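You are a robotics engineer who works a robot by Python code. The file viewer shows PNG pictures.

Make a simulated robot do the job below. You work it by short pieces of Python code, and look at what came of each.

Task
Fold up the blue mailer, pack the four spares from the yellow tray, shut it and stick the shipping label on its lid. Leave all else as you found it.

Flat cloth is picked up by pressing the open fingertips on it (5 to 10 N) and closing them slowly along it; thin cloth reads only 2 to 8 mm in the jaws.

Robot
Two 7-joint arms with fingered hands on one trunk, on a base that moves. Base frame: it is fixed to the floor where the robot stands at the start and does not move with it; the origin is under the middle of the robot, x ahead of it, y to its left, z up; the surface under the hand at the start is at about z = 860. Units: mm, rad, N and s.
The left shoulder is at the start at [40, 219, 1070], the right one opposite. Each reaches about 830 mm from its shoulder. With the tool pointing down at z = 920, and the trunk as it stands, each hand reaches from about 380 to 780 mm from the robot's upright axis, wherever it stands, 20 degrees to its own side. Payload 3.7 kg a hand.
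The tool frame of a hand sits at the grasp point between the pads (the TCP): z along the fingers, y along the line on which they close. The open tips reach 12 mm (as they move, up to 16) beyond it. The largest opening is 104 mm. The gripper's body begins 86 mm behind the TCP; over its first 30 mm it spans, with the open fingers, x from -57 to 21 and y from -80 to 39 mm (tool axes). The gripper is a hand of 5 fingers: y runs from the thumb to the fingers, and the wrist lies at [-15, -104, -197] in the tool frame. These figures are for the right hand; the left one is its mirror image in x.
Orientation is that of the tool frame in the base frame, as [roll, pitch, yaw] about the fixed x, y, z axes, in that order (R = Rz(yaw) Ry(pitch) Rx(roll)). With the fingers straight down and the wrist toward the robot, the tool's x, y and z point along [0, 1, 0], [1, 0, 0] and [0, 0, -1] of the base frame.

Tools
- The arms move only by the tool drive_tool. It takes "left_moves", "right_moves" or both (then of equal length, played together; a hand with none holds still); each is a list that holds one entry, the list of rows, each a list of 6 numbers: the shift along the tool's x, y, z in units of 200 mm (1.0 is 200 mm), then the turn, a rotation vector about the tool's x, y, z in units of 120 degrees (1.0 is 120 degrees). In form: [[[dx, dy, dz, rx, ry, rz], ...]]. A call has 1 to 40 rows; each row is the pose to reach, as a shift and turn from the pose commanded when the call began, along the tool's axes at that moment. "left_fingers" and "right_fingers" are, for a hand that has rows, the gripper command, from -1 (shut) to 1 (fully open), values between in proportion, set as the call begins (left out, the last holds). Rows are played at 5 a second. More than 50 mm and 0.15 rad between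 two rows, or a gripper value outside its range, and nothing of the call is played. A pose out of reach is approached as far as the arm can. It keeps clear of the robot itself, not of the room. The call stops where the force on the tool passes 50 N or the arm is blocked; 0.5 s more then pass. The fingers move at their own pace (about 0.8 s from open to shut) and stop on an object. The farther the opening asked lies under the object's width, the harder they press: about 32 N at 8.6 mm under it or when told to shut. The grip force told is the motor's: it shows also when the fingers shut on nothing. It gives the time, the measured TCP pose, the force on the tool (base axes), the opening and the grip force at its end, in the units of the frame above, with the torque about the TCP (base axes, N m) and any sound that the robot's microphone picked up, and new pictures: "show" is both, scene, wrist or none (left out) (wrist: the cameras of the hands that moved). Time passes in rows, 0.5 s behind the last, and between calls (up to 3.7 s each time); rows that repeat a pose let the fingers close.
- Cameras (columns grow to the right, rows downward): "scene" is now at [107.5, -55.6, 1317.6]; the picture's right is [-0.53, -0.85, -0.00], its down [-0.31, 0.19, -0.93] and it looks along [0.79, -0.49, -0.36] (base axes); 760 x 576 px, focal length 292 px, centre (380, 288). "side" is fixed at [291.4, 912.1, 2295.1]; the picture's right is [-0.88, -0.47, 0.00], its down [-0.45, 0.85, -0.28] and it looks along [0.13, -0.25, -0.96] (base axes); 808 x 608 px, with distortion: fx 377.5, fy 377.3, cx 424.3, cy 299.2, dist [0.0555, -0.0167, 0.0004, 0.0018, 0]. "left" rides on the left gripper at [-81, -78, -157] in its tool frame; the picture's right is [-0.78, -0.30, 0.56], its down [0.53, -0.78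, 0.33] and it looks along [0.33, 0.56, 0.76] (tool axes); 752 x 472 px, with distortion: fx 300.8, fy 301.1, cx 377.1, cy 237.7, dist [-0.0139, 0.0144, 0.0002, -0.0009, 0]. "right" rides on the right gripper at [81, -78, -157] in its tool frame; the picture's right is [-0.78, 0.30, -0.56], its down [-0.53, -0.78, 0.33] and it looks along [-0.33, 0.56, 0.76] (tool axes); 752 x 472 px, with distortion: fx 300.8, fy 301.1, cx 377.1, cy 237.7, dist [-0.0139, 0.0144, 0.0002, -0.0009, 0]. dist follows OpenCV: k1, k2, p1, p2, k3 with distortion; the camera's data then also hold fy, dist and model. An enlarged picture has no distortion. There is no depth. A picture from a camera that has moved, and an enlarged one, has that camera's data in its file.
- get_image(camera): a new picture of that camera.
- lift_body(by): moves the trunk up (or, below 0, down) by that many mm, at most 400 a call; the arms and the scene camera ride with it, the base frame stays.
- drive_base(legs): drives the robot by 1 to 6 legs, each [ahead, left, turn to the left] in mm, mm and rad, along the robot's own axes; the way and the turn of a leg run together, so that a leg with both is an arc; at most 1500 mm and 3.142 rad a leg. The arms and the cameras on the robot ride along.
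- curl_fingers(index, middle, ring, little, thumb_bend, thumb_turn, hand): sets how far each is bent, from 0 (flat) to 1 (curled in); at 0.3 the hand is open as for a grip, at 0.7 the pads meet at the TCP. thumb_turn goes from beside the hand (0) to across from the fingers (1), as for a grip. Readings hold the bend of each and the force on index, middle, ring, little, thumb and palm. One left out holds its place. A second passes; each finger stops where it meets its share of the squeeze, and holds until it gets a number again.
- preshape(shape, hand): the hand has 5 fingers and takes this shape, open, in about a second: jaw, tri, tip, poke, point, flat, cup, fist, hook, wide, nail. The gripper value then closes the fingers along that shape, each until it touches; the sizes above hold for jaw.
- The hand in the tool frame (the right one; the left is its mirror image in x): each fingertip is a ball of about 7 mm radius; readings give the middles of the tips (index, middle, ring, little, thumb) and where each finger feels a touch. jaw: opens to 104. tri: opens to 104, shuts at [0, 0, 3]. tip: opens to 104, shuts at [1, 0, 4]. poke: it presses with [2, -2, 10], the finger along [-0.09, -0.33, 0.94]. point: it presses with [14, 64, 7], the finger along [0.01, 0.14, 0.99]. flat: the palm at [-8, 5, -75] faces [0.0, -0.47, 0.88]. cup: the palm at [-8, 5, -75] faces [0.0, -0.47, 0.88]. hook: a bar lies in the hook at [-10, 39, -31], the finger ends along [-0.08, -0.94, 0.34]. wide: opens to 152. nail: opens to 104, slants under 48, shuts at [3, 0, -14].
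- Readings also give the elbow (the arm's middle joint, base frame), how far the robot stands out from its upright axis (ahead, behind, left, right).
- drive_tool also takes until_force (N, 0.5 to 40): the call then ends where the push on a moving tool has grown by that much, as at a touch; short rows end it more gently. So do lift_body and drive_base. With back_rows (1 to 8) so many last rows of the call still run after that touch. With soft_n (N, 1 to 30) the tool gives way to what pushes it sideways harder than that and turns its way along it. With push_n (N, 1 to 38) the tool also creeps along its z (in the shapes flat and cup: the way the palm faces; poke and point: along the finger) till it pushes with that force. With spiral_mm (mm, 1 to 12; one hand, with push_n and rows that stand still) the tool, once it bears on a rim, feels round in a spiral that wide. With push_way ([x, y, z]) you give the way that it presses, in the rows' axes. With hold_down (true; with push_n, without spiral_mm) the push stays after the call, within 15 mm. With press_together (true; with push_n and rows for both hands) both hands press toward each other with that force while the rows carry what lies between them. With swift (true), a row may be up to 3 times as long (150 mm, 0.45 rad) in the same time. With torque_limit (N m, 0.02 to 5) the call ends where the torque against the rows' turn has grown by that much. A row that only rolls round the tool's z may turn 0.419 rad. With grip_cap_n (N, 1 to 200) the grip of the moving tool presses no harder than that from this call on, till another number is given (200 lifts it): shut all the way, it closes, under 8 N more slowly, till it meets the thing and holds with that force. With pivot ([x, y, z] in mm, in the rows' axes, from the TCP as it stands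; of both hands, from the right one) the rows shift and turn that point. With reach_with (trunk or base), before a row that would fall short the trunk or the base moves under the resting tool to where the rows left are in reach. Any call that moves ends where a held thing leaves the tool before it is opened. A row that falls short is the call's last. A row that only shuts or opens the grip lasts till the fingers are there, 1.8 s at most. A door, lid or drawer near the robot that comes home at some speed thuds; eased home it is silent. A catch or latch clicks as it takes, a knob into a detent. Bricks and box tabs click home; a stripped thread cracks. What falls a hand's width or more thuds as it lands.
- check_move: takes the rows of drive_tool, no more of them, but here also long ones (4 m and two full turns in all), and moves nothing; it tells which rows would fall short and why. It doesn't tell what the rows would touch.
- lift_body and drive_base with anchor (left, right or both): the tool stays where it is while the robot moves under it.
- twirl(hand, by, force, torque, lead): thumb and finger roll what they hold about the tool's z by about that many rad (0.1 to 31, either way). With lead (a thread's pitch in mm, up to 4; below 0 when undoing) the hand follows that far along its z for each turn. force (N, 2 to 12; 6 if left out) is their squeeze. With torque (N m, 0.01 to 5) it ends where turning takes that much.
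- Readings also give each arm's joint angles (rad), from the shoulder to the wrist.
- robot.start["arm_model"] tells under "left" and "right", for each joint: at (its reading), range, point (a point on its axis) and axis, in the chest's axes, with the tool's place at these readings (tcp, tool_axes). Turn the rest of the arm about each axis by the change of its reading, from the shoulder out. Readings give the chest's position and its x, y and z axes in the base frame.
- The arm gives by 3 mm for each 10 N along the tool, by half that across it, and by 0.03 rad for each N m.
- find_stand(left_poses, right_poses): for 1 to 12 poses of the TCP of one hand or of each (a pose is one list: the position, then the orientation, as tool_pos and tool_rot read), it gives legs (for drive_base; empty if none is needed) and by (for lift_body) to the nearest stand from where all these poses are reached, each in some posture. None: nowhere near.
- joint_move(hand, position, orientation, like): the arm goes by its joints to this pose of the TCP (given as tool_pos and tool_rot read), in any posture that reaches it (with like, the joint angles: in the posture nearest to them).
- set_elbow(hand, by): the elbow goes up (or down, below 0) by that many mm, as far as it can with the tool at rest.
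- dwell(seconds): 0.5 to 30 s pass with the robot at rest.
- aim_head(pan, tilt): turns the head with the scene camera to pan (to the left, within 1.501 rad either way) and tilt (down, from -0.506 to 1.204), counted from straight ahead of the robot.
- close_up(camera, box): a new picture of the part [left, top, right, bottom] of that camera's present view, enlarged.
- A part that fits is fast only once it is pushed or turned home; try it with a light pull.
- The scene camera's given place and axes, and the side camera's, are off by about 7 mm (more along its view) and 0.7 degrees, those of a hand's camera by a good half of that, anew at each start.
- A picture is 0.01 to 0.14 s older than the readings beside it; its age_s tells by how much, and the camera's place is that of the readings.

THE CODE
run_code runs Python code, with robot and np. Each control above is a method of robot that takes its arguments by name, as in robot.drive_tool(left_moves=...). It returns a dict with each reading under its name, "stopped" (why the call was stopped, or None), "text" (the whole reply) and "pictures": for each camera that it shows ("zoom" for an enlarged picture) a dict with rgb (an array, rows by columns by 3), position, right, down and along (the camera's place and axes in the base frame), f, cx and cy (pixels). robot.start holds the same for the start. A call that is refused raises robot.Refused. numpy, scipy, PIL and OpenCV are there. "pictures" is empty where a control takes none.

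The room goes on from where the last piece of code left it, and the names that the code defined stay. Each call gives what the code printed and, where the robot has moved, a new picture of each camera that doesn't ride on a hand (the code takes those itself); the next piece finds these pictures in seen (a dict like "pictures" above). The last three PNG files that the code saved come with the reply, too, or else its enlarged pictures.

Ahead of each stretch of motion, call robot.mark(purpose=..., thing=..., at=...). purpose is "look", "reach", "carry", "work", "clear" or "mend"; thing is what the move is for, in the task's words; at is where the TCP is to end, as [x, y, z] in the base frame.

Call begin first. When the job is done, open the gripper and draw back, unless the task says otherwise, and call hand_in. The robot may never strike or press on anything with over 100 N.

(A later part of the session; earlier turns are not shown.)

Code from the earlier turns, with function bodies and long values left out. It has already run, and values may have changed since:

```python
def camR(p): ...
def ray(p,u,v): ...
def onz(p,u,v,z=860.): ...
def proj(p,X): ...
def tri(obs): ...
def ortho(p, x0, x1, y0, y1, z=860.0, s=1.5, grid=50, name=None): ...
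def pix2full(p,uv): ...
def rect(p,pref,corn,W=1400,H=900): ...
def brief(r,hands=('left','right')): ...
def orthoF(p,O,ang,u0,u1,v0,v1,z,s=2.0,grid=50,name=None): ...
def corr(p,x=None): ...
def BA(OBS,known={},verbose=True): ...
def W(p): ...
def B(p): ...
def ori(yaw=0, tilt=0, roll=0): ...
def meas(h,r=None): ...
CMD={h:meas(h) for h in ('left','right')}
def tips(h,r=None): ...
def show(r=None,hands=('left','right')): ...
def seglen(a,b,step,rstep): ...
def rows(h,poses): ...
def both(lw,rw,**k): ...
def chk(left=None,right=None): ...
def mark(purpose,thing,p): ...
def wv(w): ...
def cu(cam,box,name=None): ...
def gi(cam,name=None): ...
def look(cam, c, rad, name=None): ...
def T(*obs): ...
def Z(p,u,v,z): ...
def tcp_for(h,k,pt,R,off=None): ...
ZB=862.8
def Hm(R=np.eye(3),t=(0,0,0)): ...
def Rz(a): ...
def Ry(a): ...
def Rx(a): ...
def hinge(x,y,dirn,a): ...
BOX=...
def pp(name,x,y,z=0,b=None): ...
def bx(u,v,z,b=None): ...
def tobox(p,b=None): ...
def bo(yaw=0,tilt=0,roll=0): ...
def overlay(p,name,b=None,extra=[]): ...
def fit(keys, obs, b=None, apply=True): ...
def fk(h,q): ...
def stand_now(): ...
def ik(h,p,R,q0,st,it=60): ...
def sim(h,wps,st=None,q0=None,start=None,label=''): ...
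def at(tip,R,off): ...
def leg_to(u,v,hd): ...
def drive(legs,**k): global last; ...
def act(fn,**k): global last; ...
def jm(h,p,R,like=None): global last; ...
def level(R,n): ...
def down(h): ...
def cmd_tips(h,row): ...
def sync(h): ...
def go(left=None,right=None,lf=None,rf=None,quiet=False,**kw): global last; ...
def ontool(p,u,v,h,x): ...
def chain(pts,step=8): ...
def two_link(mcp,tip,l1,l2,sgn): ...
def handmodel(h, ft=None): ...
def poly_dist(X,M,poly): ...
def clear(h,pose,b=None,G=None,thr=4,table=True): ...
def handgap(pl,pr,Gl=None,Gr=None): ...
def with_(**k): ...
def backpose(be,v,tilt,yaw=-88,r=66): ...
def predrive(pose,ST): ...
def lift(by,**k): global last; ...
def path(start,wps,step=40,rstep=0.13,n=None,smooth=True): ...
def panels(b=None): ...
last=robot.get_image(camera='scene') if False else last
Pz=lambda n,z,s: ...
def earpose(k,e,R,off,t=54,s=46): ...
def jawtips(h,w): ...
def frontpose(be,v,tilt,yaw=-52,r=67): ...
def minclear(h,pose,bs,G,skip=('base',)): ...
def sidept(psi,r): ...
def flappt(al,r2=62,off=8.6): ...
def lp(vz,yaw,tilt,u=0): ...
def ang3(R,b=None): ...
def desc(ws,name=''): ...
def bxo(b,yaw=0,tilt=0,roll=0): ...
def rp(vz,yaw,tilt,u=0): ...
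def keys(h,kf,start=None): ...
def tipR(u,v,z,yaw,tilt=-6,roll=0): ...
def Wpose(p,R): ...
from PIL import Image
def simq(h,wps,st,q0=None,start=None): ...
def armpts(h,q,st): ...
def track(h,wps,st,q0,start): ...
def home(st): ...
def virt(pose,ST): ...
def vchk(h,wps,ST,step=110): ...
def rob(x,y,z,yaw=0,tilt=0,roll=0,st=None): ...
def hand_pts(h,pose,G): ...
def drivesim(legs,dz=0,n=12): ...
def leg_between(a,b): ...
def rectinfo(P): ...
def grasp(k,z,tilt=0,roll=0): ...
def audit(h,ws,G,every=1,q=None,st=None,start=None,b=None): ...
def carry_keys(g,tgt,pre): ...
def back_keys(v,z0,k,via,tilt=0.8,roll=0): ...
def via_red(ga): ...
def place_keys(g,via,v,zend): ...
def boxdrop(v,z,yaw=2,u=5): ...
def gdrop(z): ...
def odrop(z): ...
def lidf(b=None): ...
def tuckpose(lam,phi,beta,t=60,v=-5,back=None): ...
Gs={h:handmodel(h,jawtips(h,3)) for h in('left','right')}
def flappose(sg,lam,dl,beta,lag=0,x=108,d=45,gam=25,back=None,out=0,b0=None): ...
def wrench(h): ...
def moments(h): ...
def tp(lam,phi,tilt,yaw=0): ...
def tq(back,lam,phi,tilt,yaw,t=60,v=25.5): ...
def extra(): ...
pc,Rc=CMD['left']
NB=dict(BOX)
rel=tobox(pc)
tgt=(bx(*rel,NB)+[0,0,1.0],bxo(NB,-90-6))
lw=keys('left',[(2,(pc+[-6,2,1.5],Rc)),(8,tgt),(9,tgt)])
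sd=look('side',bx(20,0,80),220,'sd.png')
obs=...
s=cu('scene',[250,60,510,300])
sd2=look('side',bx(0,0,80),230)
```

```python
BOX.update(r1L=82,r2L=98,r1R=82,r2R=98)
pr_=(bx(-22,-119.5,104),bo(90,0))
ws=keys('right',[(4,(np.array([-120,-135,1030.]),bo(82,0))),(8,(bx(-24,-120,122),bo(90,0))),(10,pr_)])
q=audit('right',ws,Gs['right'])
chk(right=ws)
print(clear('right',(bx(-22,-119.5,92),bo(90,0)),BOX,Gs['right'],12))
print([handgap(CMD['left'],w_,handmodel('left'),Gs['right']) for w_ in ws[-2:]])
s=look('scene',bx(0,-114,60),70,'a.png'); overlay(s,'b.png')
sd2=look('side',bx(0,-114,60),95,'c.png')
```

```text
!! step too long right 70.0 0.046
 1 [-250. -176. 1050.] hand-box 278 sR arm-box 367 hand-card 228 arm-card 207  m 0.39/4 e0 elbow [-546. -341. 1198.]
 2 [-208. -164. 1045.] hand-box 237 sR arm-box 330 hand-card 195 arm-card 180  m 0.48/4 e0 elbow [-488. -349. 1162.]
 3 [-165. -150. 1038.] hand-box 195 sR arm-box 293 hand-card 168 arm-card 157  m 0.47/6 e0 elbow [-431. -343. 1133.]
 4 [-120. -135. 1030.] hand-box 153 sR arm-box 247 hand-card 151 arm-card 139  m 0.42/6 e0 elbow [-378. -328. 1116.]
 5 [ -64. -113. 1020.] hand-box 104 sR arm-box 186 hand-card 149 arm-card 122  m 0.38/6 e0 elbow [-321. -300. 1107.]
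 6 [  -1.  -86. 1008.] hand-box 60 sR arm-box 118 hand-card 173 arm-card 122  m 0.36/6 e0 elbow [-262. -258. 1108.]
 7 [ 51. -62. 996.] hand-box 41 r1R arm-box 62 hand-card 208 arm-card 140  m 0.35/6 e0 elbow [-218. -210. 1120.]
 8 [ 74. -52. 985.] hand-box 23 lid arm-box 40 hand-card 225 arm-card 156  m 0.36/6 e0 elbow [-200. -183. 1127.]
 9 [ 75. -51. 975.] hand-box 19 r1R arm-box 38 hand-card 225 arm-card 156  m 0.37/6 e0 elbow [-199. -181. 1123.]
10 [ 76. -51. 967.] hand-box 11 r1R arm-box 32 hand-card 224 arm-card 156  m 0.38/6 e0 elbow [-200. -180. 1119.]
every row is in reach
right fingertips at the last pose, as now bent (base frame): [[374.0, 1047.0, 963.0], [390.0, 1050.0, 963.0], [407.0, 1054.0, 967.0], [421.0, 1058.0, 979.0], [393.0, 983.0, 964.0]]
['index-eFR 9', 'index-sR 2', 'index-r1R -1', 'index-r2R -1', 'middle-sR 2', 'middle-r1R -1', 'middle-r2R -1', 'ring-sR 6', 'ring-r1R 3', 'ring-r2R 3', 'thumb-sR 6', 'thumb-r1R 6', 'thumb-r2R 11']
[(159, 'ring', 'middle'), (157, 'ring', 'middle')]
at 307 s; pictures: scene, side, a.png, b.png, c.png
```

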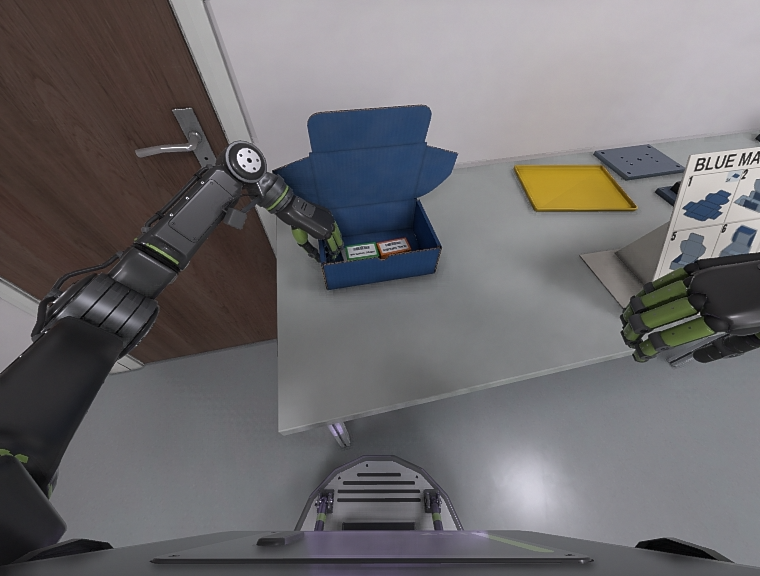

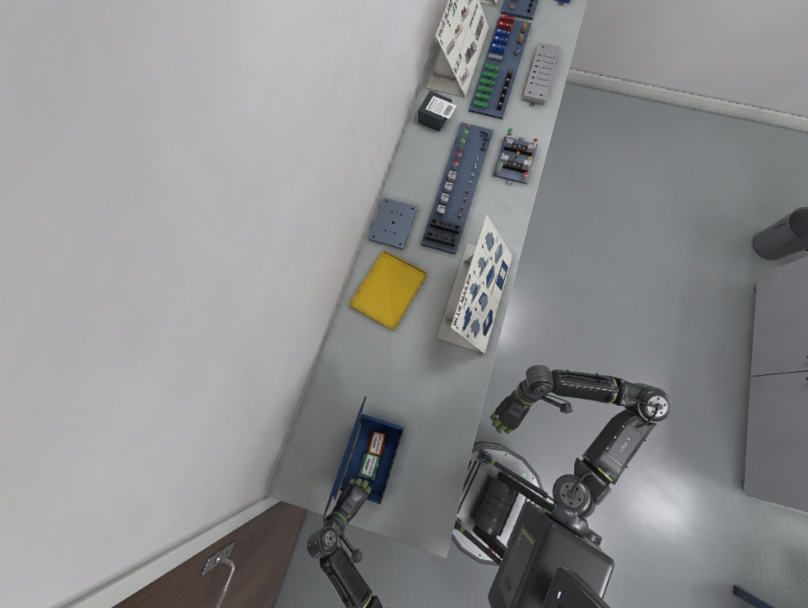

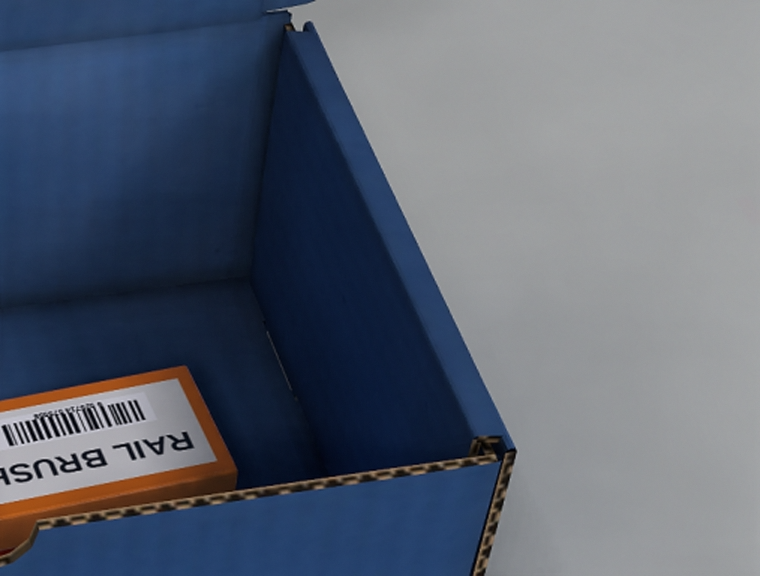

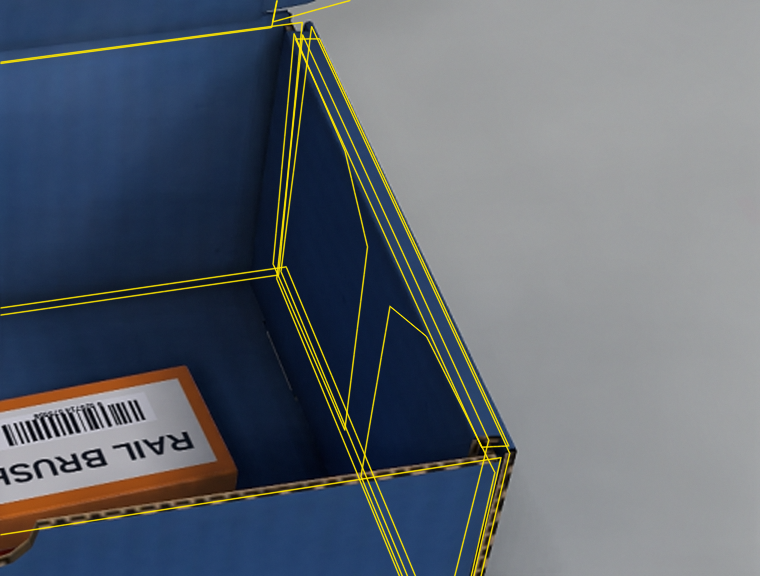

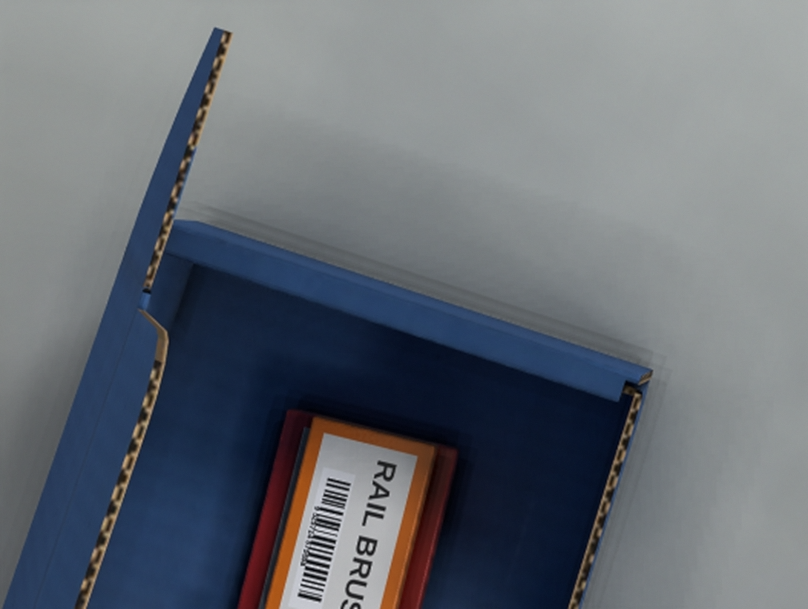

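```python
def hitz(p,px,py,z):
    oo,d=ray(corr(p),px,py); t=(z-oo[2])/d[2]; return tobox(B(oo+t*d))
for px in [(268,330),(297,398),(250,283),(318,470)]:
    print(px,hitz(s,*px,ZB).round(1))
s3=look('scene',bx(30,-104,3),38)
im=s3['rgb'].astype(float); im=np.clip((im/255)**0.55*255*1.15,0,255).astype(np.uint8); Image.fromarray(im).save('a.png')
l3=gi('left'); Image.fromarray(np.clip((l3['rgb']/255.)**0.7*255,0,255).astype(np.uint8)).save('b.png')
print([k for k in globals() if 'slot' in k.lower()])
```

```text
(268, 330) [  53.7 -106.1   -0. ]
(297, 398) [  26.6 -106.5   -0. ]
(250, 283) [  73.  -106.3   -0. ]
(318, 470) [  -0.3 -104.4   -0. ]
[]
at 307 s; pictures: a.png, b.png
```

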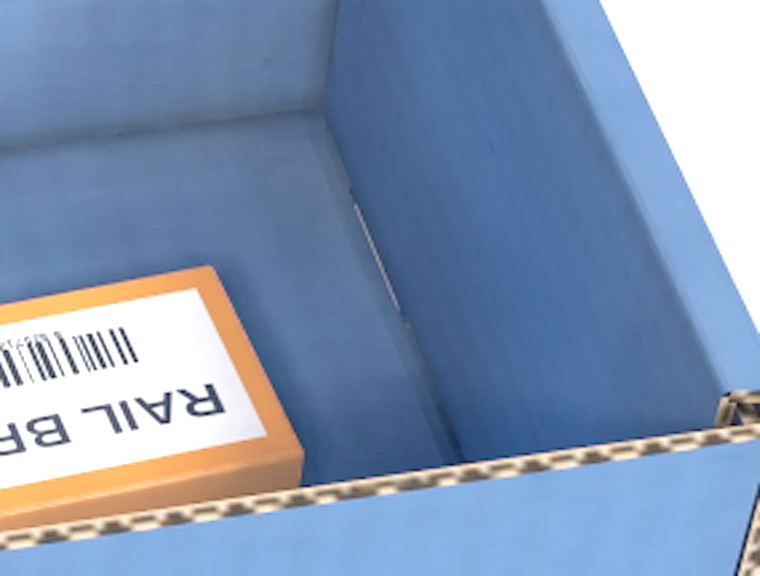

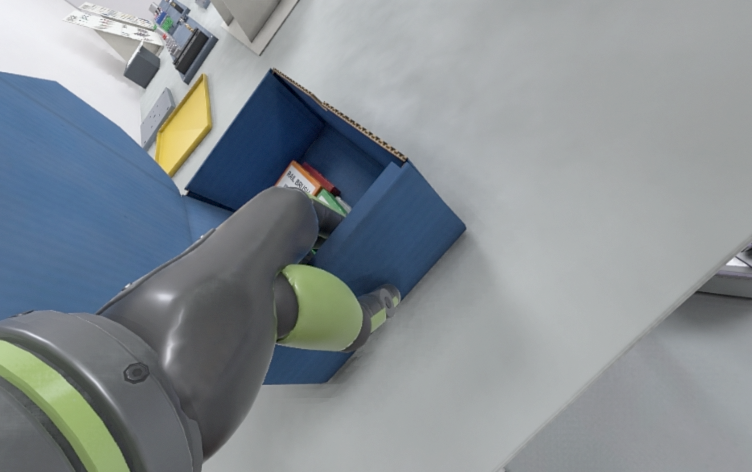

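```python
for z in (82,85):
    print(z,[hitz(s,*px,ZB+z).round(1) for px in [(472,437),(500,435),(516,450),(288,27),(311,22)]])
    print(z,[hitz(sd2,*px,ZB+z).round(1) for px in [(620,400),(626,380),(651,372),(172,247),(185,221)]])
print(tobox(meas('left')[0]))
```

```text
82 [array([ -72.9, -109.2,   82. ]), array([ -73.6, -115.4,   82. ]), array([ -78.7, -117.3,   82. ]), array([  75.9, -109.7,   82. ]), array([  76.6, -116. ,   82. ])]
82 [array([ -72.5, -110.5,   82. ]), array([ -72.4, -116.5,   82. ]), array([ -78.9, -121. ,   82. ]), array([  72.9, -111.1,   82. ]), array([  71.8, -119.5,   82. ])]
85 [array([ -75.7, -107.8,   85. ]), array([ -76.4, -114. ,   85. ]), array([ -81.4, -115.9,   85. ]), array([  72. , -108.3,   85. ]), array([  72.8, -114.6,   85. ])]
85 [array([ -72.6, -110.7,   85. ]), array([ -72.5, -116.7,   85. ]), array([ -79. , -121.2,   85. ]), array([  72.5, -111.3,   85. ]), array([  71.3, -119.7,   85. ])]
[ -8.63 124.35  29.8 ]
at 307 s; pictures: none, as the robot has not moved
```

```python
pL,RL=meas('left'); print(np.round([tobox(pL+RL@np.array(t)) for t in last['left_fingertips']],1))
pr_=(bx(-22,-119.5,100),bo(90,0))
ws=keys('right',[(5,(np.array([-110,-132,1030.]),bo(82,0))),(10,(bx(-26,-120,122),bo(90,0))),(13,pr_)])
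mark('reach','blue mailer right side wall',pr_[0])
go(right=ws,rf=-1)
print(extra())
s=look('scene',bx(0,-114,70),90,'a.png')
r3=gi('right','b.png')
pR,RR=meas('right'); print(np.round([tobox(pR+RR@np.array(t)) for t in last['right_fingertips']],1))
```

```text
[[-18.1 107.1  27.2]
 [ -3.1 106.5  27.9]
 [ 13.8 106.2  32.6]
 [ 26.9  98.   42.9]
 [-10.9 125.9  30.1]]
!! step too long right 52.5 0.037
Traceback (most recent call last):
  File "code190", line 5, in <module>
    go(right=ws,rf=-1)
    ~~^^^^^^^^^^^^^^^^
  File "code39", line 13, in go
    last=robot.drive_tool(**kw)
Refused: row 7 steps farther than a row can; nothing moved
at 307 s; pictures: scene, side
```

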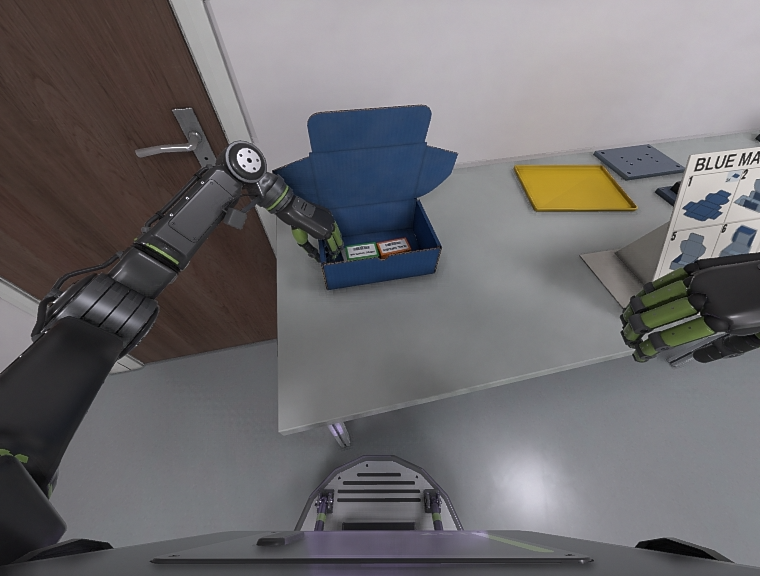

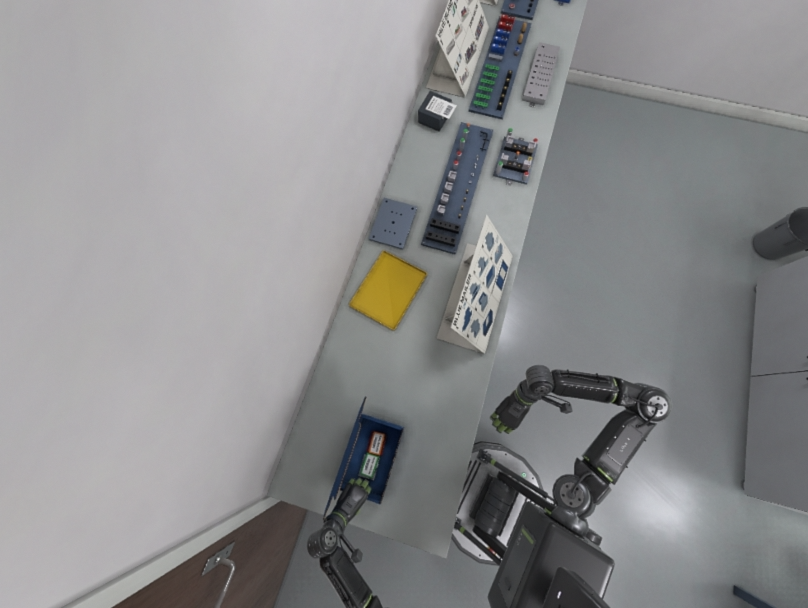

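```python
pr_=(bx(-22,-118.5,100),bo(90,0))
ws=keys('right',[(5,(np.array([-105,-130,1030.]),bo(82,0))),(11,(bx(-26,-119.5,120),bo(90,0))),(14,pr_)])
mark('reach','blue mailer right side wall',pr_[0])
go(right=ws,rf=-1)
print(extra())
s=look('scene',bx(0,-114,70),90,'a.png')
r3=gi('right','b.png')
pR,RR=meas('right'); print(np.round([tobox(pR+RR@np.array(t)) for t in last['right_fingertips']],1))
```

```text
t 310.4 stopped: None chest z 1178.2 []
  right p [ 75.29 -50.16 964.2 ] err [-0.65  0.02  1.48] 0.2 F [-0.92  0.5  -0.1 ] w 0.0 elbow [-202.66 -186.33 1120.7 ] ff [0.1, 0.0, 0.0, 0.1, 0.1, 0.0]
     q [1.339, 0.342, -1.012, 0.838, 1.712, -1.613, -1.309]
  TEXT: right joints allow a turn about the tool's z of: [3.84, -0.349]
[]
[[ -30.1 -112.4   97.3]
 [ -14.9 -116.7   98.4]
 [   4.6 -114.5  101.4]
 [  19.8 -112.2  113.4]
 [ -23.8 -117.6   99.8]]
at 311 s; pictures: scene, side, a.png, b.png
```

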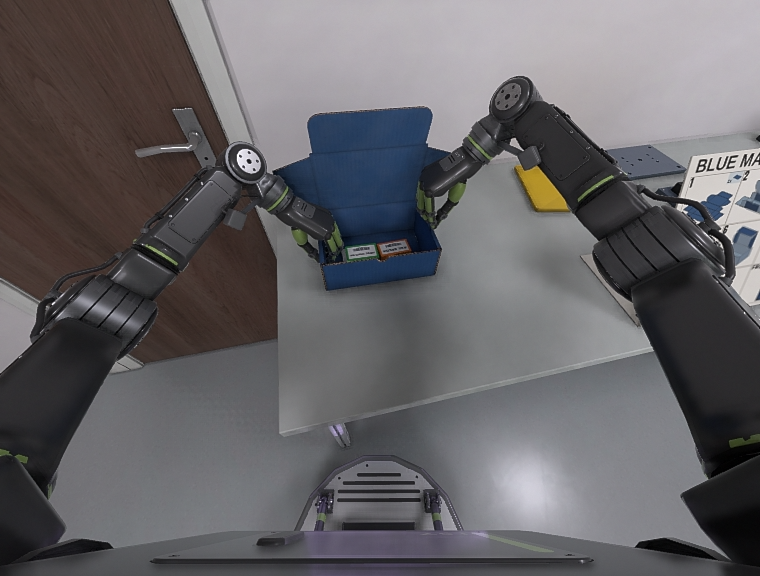

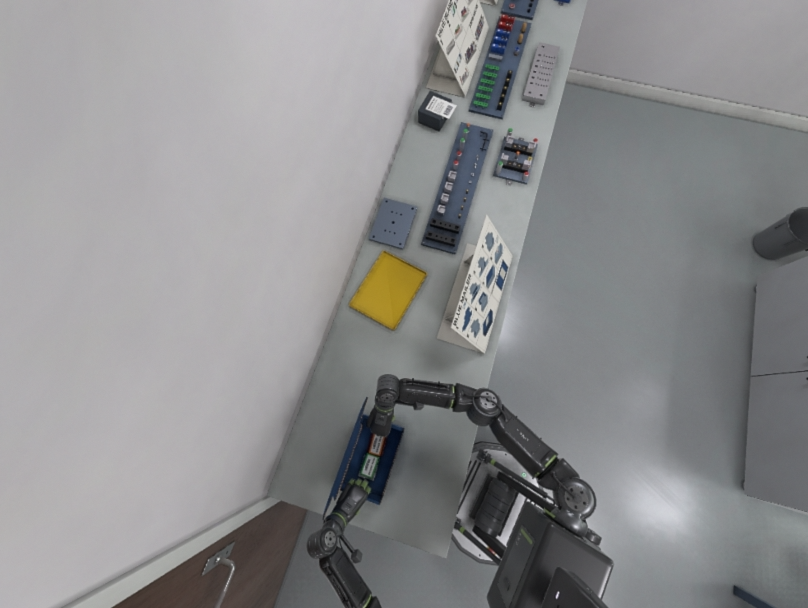

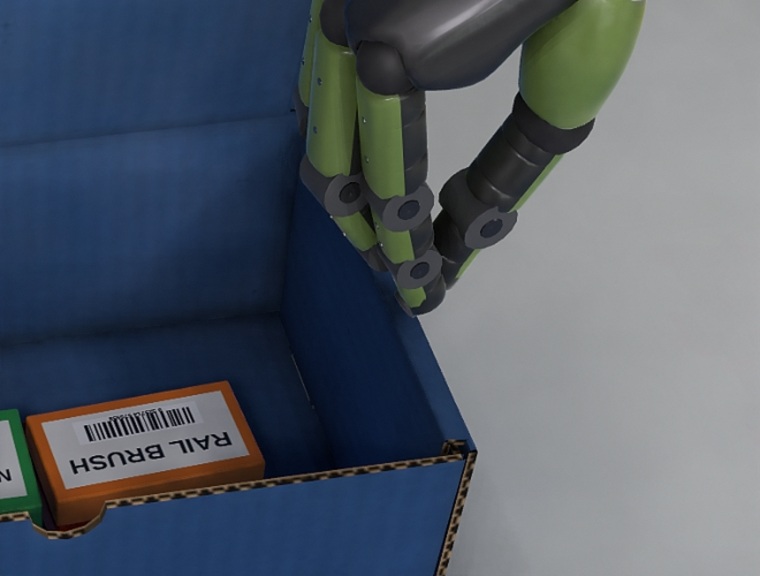

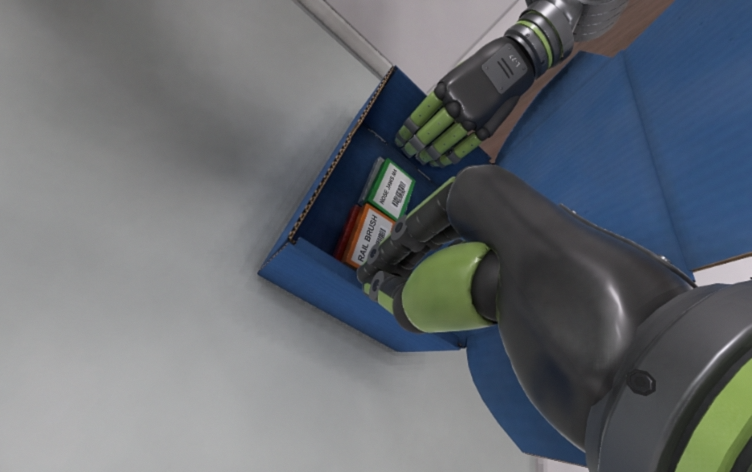

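```python
e_=(bx(-22,-115,83),bo(90,0))
ws=keys('right',[(2,(bx(-22,-115,95.5),bo(90,0))),(8,e_)])
mark('work','blue mailer right side wall',bx(-22,-115,90))
go(right=ws,until_force=15)
print(extra())
pR,RR=meas('right'); print(tobox(pR),np.round([tobox(pR+RR@np.array(t)) for t in last['right_fingertips']],1))
s3=look('scene',bx(30,-104,3),38)
im=s3['rgb'].astype(float); im=np.clip((im/255)**0.55*255*1.15,0,255).astype(np.uint8); Image.fromarray(im).save('a.png')
s=look('scene',bx(0,-114,70),90,'b.png')
```

```text
t 312.7 stopped: None chest z 1180.7 [('heard', 'click, click')]
  right p [ 76.86 -45.58 955.2 ] err [0.98 1.36 9.32] 0.2 F [-1.74  0.47 14.1 ] w 0.0 elbow [-203.97 -184.32 1118.9 ] ff [0.0, 0.0, 0.0, 0.0, 0.0, 0.0]
     q [1.328, 0.332, -1.04, 0.817, 1.728, -1.58, -1.332]
  TEXT: right joints allow a turn about the tool's z of: [3.665, -0.349] | heard: click, click
['heard: click, click']
[ -21.24 -113.78   92.4 ] [[ -27.2 -108.9   88.5]
 [ -13.4 -112.1   89.4]
 [   6.1 -109.9   92.5]
 [  21.2 -107.5  104.6]
 [ -22.3 -113.    90.8]]
at 313 s; pictures: scene, side, a.png, b.png
```

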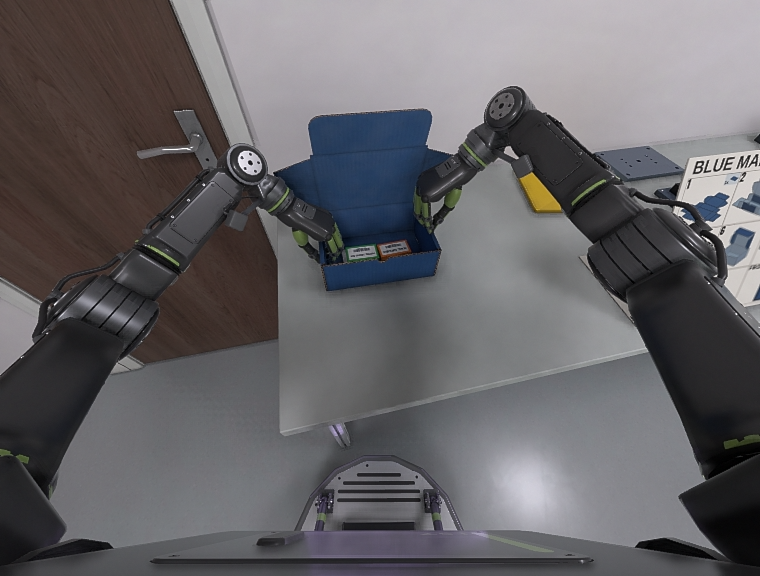

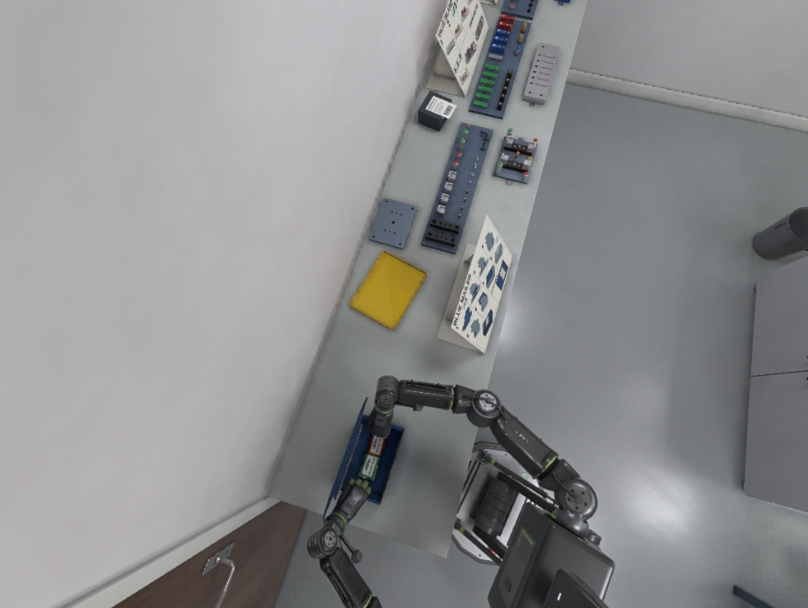

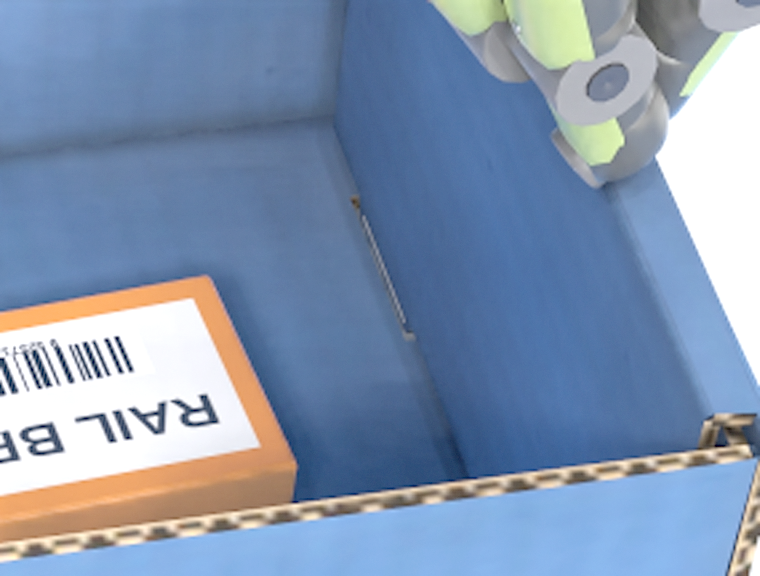

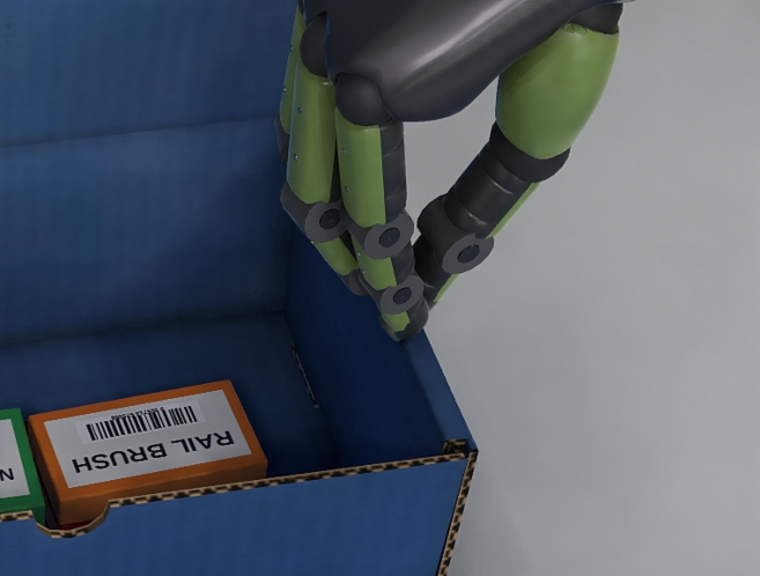

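```python
print(tobox(CMD['left'][0]),ang3(CMD['left'][1]))
ws=keys('left',[(1,(bx(-9,123,30),bo(-106,0))),(3,(bx(-12,118,42),bo(-98,0))),(6,(bx(-20,117.5,92),bo(-91,0))),(8,(bx(-22,117.5,103),bo(-90,0)))])
audit('left',ws,handmodel('left',jawtips('left',28)),every=2)
print([clear('left',w_,BOX,handmodel('left',jawtips('left',28)),4) for w_ in ws])
chk(left=ws)
```

```text
[ -9.11 123.87  28.86] [-107.48    0.      0.  ]
 1 [ 93. 191. 893.] hand-box -1 r2L arm-box -21 hand-card 569 arm-card 614  m 0.51/6 e0 elbow [ -99.  455. 1047.]
 3 [ 90. 186. 905.] hand-box 5 r2L arm-box -9 hand-card 564 arm-card 609  m 0.57/6 e0 elbow [-103.  468. 1044.]
 5 [ 84. 186. 940.] hand-box 6 r2L arm-box 12 hand-card 558 arm-card 606  m 0.56/6 e0 elbow [-102.  479. 1053.]
 7 [ 80. 186. 962.] hand-box 12 r1L arm-box 29 hand-card 554 arm-card 604  m 0.55/6 e0 elbow [-100.  483. 1060.]
 8 [ 80. 186. 966.] hand-box 15 r1L arm-box 32 hand-card 554 arm-card 604  m 0.54/6 e0 elbow [ -99.  483. 1061.]
[['index-eFL -1', 'index-r2L -1', 'middle-eFL 3', 'middle-r2L 3', 'flange-dL 2'], ['index-eFL 2', 'index-r2L 2'], [], [], [], [], [], []]
every row is in reach
left fingertips at the last pose, as now bent (base frame): [[341.0, 1230.0, 963.0], [355.0, 1237.0, 964.0], [370.0, 1244.0, 968.0], [387.0, 1242.0, 979.0], [340.0, 1249.0, 965.0]]
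at 315 s; pictures: scene, side
```

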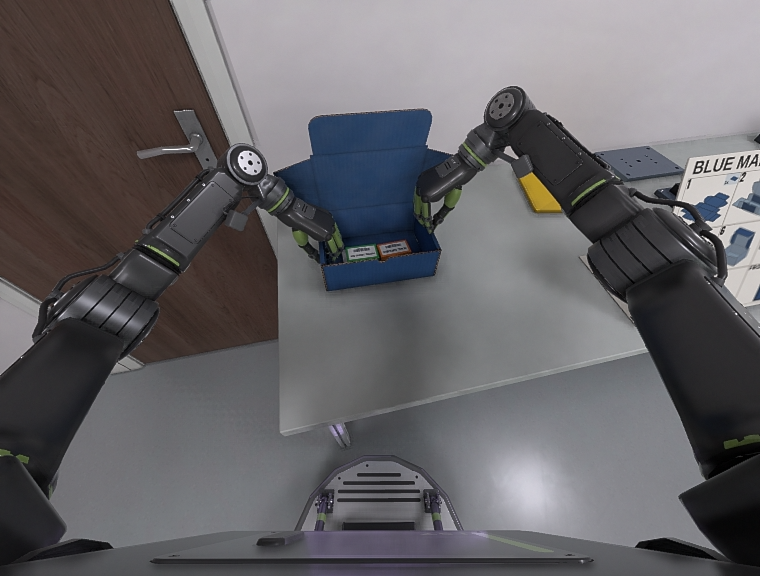

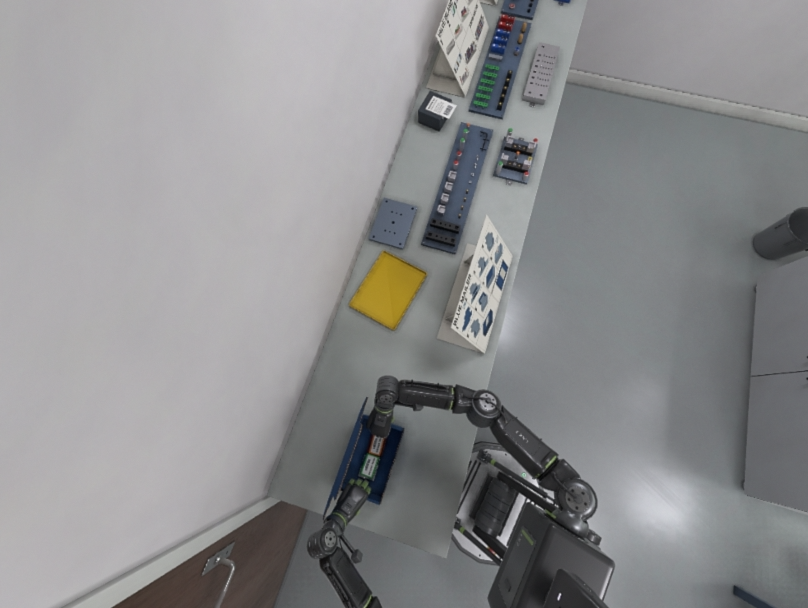

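```python
mark('reach','blue mailer left side wall',ws[-1][0])
go(left=ws,lf=wv(28)); print(extra())
r3=cu('right',[330,60,530,200],'a.png')
s=look('scene',bx(0,114,70),90,'b.png')
```

```text
t 317.7 stopped: None chest z 1180.7 []
  left p [ 81.09 185.16 965.8 ] err [ 1.18 -0.29 -0.32] 0.3 F [ 0.02  0.1  -0.4 ] w 28.9 elbow [-101.87  482.11 1056.  ] ff [0.0, 0.0, 0.0, 0.0, 0.0, 0.1]
     q [1.079, 0.524, -0.792, 1.428, 1.457, -1.47, -0.684]
  TEXT: left joints allow a turn about the tool's z of: [1.396, -3.84]
[]
at 318 s; pictures: scene, side, a.png, b.png
```

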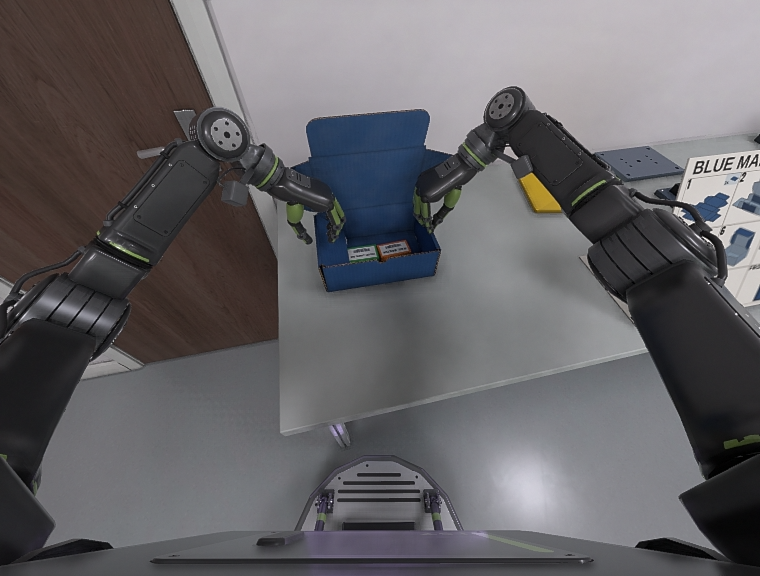

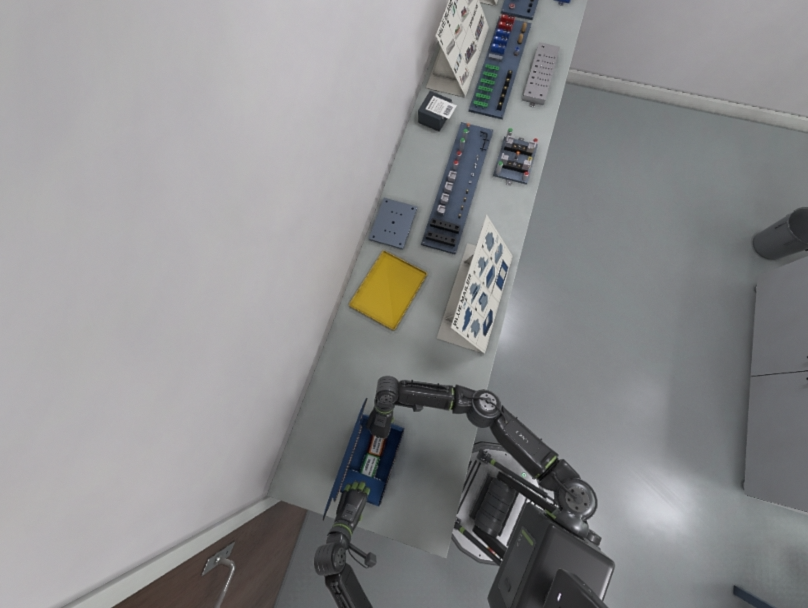

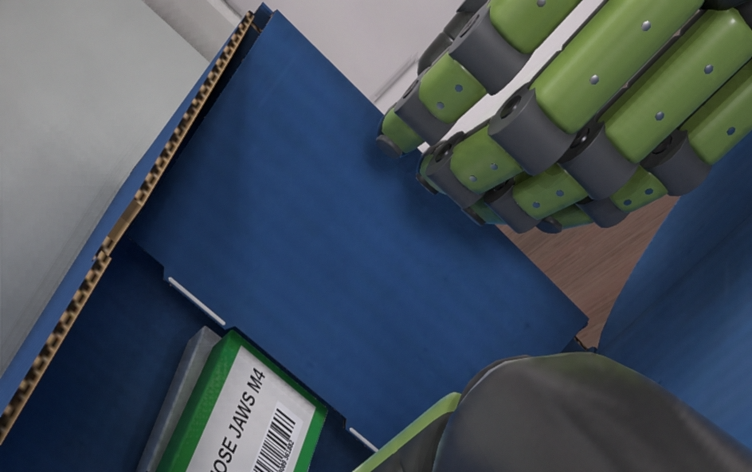

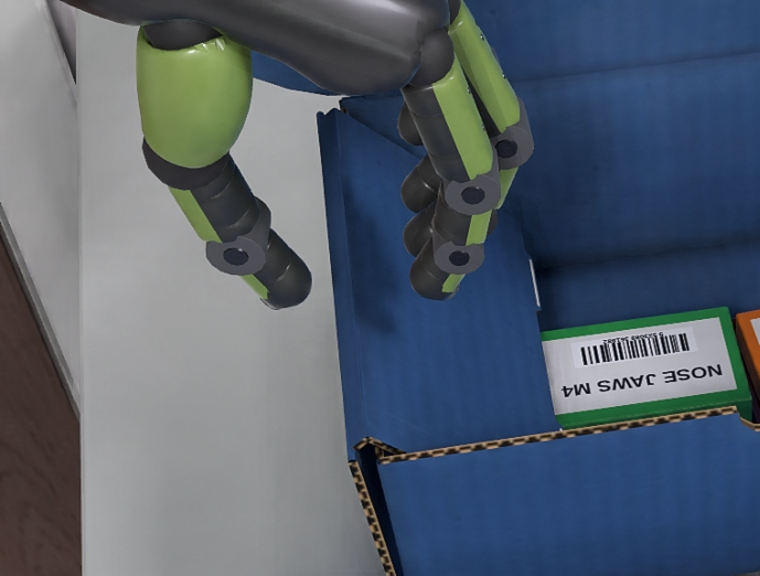

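```python
s2=cu('scene',[250,60,510,300],'a.png')
sd2=look('side',bx(0,60,80),140,'b.png')
b=dict(BOX)
fit(['r2L'],[(r3,168,279,'r2L',81,27),(r3,224,324,'r2L',81,52)],b=with_(r2L=60),apply=False)
fit(['r2L'],[(r3,168,279,'r2L',81,52),(r3,224,324,'r2L',81,27)],b=with_(r2L=60),apply=False)
fit(['r2L'],[(r3,168,279,'r2L',81,-52),(r3,224,324,'r2L',81,-27)],b=with_(r2L=60),apply=False)
overlay(r3,'c.png',with_(r2L=65))
```

```text
{'r2L': 28.4} res mm [28.15 16.96]
{'r2L': 81.8} res mm [7.38 8.15]
{'r2L': 100.0} res mm [93.77 42.35]
at 318 s; pictures: a.png, b.png, c.png
```

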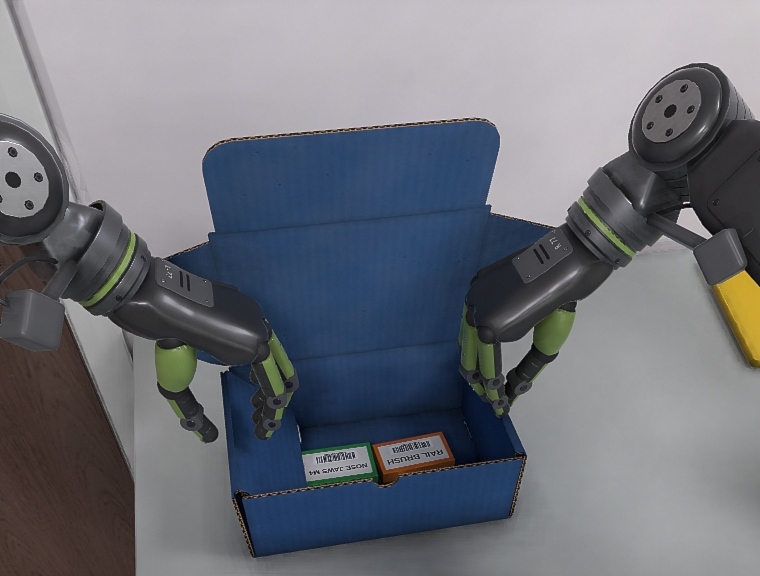

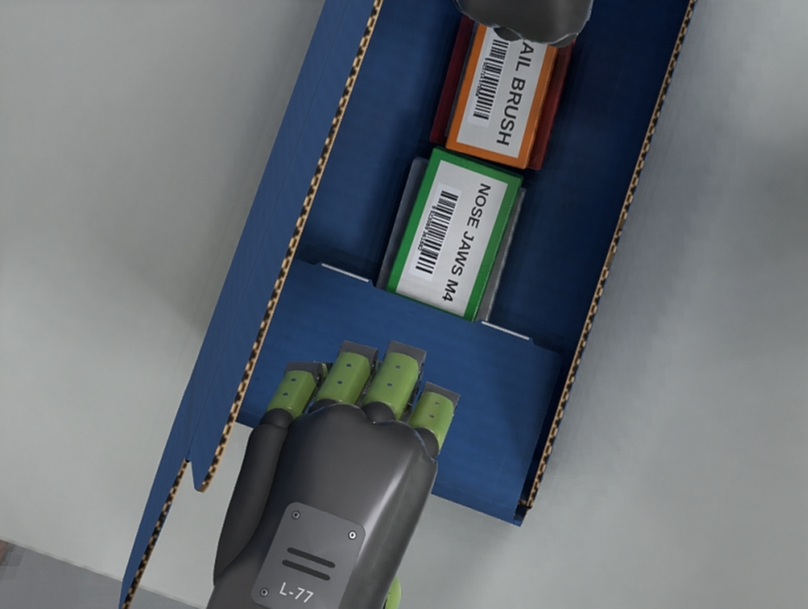

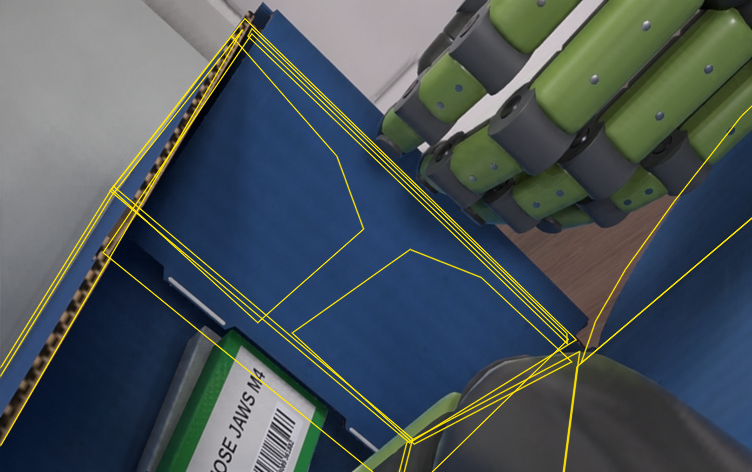

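```python
print([hitz(sd2,*px,ZB+18).round(1) for px in [(322,265),(371,280),(484,322),(530,338)]],[hitz(sd2,*px,ZB+84).round(1) for px in [(520,524),(530,505),(240,425)]])
obs=[(s2,254,557,'base',-77.5,118,0),(s2,512,517,'base',-77.5,-118,0),(s2,243,497,'front',79,-115.5),(s2,524,456,'front',79,115.5),(s2,208,233,'lid',150.5,107.4),(s2,491,206,'lid',150.5,-107.4),(sd2,530,505,'front',79,-115.5),(s2,222,367,'back',80,115.5)]
fit(['u','v','th','lid','front'],obs,apply=False)
fit(['u','v','th','lid','front'],obs[:-1],apply=False)
```

```text
[array([53.5, 66.2, 18. ]), array([28.8, 65.2, 18. ]), array([-28.9,  66.2,  18. ]), array([-52.1,  66.2,  18. ])] [array([-77. , 126.7,  84. ]), array([-78.7, 118.1,  84. ]), array([ 56.5, 127.1,  84. ])]
{'u': 100.9, 'v': 72.2, 'th': -1.0, 'lid': 16.2, 'front': 88.2} res mm [0.31 2.16 1.65 1.89 1.46 1.56 1.08 5.99]
{'u': 99.8, 'v': 71.3, 'th': -1.3, 'lid': 15.8, 'front': 88.8} res mm [0.89 0.71 1.41 1.51 1.01 0.81 1.39]
at 318 s; pictures: none, as the robot has not moved
```

```python
fit(['u','v','th','lid','front'],obs[:-1])
BOX.update(r1L=85,r2L=95,r1R=90,r2R=90)
GR=handmodel('right'); print(np.array(last['right_fingertips']))
GLp=handmodel('left',jawtips('left',8))
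for uL in (-6,0,6,12):
    for yw in(-90,-80):
        pl=(bx(uL,114,30),bo(yw,0)); print(uL,yw,[c for c in clear('left',pl,BOX,GLp,15) if 'dL' in c or 'lid' in c or 'back' in c])
tipR=np.array(last['right_fingertips'][0],float)
pl=(bx(2,114,30),bo(-90,0))
Pn=panels(); res=[]
S=np.concatenate([GR[k] if k!='index' else GR[k][:-3] for k in GR])
for yw in range(-15,106,15):
  for tl in (0,10,20,30,40):
    for rl in (-40,-30,-20,-10,0,10,20,30):
      for u_ in (-62,-52):
        R_=bo(yw,tl,rl); po=at(bx(u_,111.5,83+7),R_,tipR)
        X=po[0]+S[:,:3]@R_.T
        d=min((poly_dist(X,*Pn[k])-S[:,3]).min() for k in('front','r1L','sL'))
        g=handgap(pl,po,GLp,GR)
        res.append((min(g[0],14)+3*min(d,3),yw,tl,rl,u_,round(d,1),g))
res.sort(key=lambda r:-r[0])
for r_ in res[:25]: print(r_)
```

```text
{'u': 99.8, 'v': 71.3, 'th': -1.3, 'lid': 15.8, 'front': 88.8} res mm [0.89 0.71 1.41 1.51 1.01 0.81 1.39]
[[  7.2   4.5   3.8]
 [ -8.7   0.9   2.5]
 [-27.3   3.9   0. ]
 [-42.5   6.3 -12.1]
 [  1.1   0.8   1.6]]
-6 -90 []
-6 -80 []
0 -90 ['palm-lid 15', 'palm-dL 14', 'flange-dL 10']
0 -80 ['little-lid 13', 'little-dL 14', 'palm-lid 13', 'palm-dL 13']
6 -90 ['little-lid 10', 'little-dL 14', 'palm-lid 9', 'palm-dL 8', 'flange-dL 4']
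6 -80 ['little-lid 8', 'little-dL 8', 'palm-lid 7', 'palm-dL 7']
12 -90 ['little-lid 4', 'little-dL 9', 'palm-lid 3', 'palm-dL 2', 'flange-dL -1']
12 -80 ['little-back 11', 'little-lid 2', 'little-dL 2', 'palm-lid 2', 'palm-dL 2', 'flange-dL 11']
(23, -15, 0, -10, -62, np.float64(4.9), (15, 'palm', 'middle'))
(23, -15, 0, 0, -62, np.float64(4.2), (17, 'palm', 'middle'))
(23, -15, 0, 10, -62, np.float64(3.3), (19, 'index', 'middle'))
(23, -15, 10, -10, -62, np.float64(4.3), (21, 'palm', 'middle'))
(23, -15, 10, 0, -62, np.float64(3.5), (24, 'palm', 'middle'))
(23, -15, 10, 0, -52, np.float64(3.5), (14, 'palm', 'middle'))
(23, -15, 20, -10, -62, np.float64(3.7), (27, 'camera', 'palm'))
(23, -15, 20, -10, -52, np.float64(3.7), (19, 'palm', 'middle'))
(23, 0, 10, -20, -62, np.float64(5.5), (16, 'camera', 'palm'))
(23, 0, 10, -10, -62, np.float64(4.8), (18, 'palm', 'middle'))
(23, 0, 10, 0, -62, np.float64(4.1), (18, 'palm', 'middle'))
(23, 0, 10, 10, -62, np.float64(3.2), (19, 'palm', 'middle'))
(23, 0, 20, -20, -62, np.float64(5.0), (22, 'camera', 'palm'))
(23, 0, 20, -20, -52, np.float64(5.0), (15, 'palm', 'middle'))
(23, 0, 20, -10, -62, np.float64(4.2), (25, 'palm', 'middle'))
(23, 0, 20, -10, -52, np.float64(4.2), (16, 'palm', 'middle'))
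(23, 0, 20, 0, -62, np.float64(3.4), (26, 'palm', 'middle'))
(23, 0, 20, 0, -52, np.float64(3.4), (16, 'palm', 'middle'))
(23, 0, 30, -30, -62, np.float64(4.8), (17, 'camera', 'palm'))
(23, 0, 30, -30, -52, np.float64(4.4), (16, 'camera', 'palm'))
(23, 0, 30, -20, -62, np.float64(4.1), (27, 'camera', 'palm'))
(23, 0, 30, -20, -52, np.float64(3.7), (23, 'palm', 'middle'))
(23, 0, 30, -10, -62, np.float64(3.3), (33, 'palm', 'middle'))
(23, 0, 40, -40, -62, np.float64(4.4), (25, 'camera', 'palm'))
(23, 0, 40, -40, -52, np.float64(3.1), (21, 'camera', 'palm'))
at 318 s; pictures: none, as the robot has not moved
```

```python
bp=with_(r1L=60,r2L=83,sL=87)
ws=keys('left',[(2,(bx(-13,110,86),bo(-90,0))),(6,(bx(-3,111,46),bo(-90,0)))])
for w_ in ws: print(tobox(w_[0]).round(0),clear('left',w_,bp,handmodel('left',jawtips('left',46)),6))
mark('mend','blue mailer left side wall',bx(-2,114,30))
go(left=ws,lf=wv(46)); print(extra())
ws=keys('left',[(3,(bx(-2,114,33),bo(-90,0))),(5,(bx(-2,114,30),bo(-90,0))),(7,(bx(-2,114,30),bo(-90,0)))])
go(left=ws,lf=-1,grip_cap_n=12); print(extra())
pL,RL=meas('left'); print(np.round([tobox(pL+RL@np.array(t)) for t in last['left_fingertips']],1))
r3=cu('right',[330,60,530,200],'a.png')
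s=look('scene',bx(0,114,70),90,'b.png'); overlay(s,'c.png')
```

```text
[-17. 111.  95.] []
[-13. 110.  86.] []
[-10. 110.  77.] []
[ -7. 110.  67.] []
[ -4. 111.  57.] ['index-r2L -0', 'middle-r2L -0', 'ring-r2L 3']
[ -3. 111.  46.] ['index-r2L -7', 'middle-r2L -8', 'ring-r2L -4', 'little-r2L 5']
t 319.3 stopped: None chest z 1180.7 []
  left p [ 98.54 182.12 909.6 ] err [-0.62 -0.53  0.9 ] 0.1 F [ 0.59 -0.12  0.3 ] w 45.5 elbow [-106.55  470.53 1041.2 ] ff [0.2, 0.4, 0.1, 0.1, 0.0, 0.0]
     q [1.019, 0.478, -0.813, 1.288, 1.424, -1.393, -0.82]
  TEXT: left joints allow a turn about the tool's z of: [1.047, -3.665]
[]
t 321.1 stopped: None chest z 1180.7 []
  left p [ 99.41 184.79 892.8 ] err [-0.97 -0.67 -0.24] 0.0 F [-0.16 -0.27  0.8 ] w 26.6 elbow [-110.13  469.54 1034.2 ] ff [0.1, 0.0, 0.4, 0.4, 0.7, 0.1]
     q [0.993, 0.478, -0.815, 1.271, 1.417, -1.37, -0.853]
  TEXT: left joints allow a turn about the tool's z of: [1.047, -2.269]
[]
[[ -9.   84.1  25.8]
 [  8.3  87.5  26. ]
 [ 25.4  90.1  29.2]
 [ 40.1  93.9  41.8]
 [ -3.  126.2  27. ]]
at 321 s; pictures: scene, side, a.png, b.png, c.png
```

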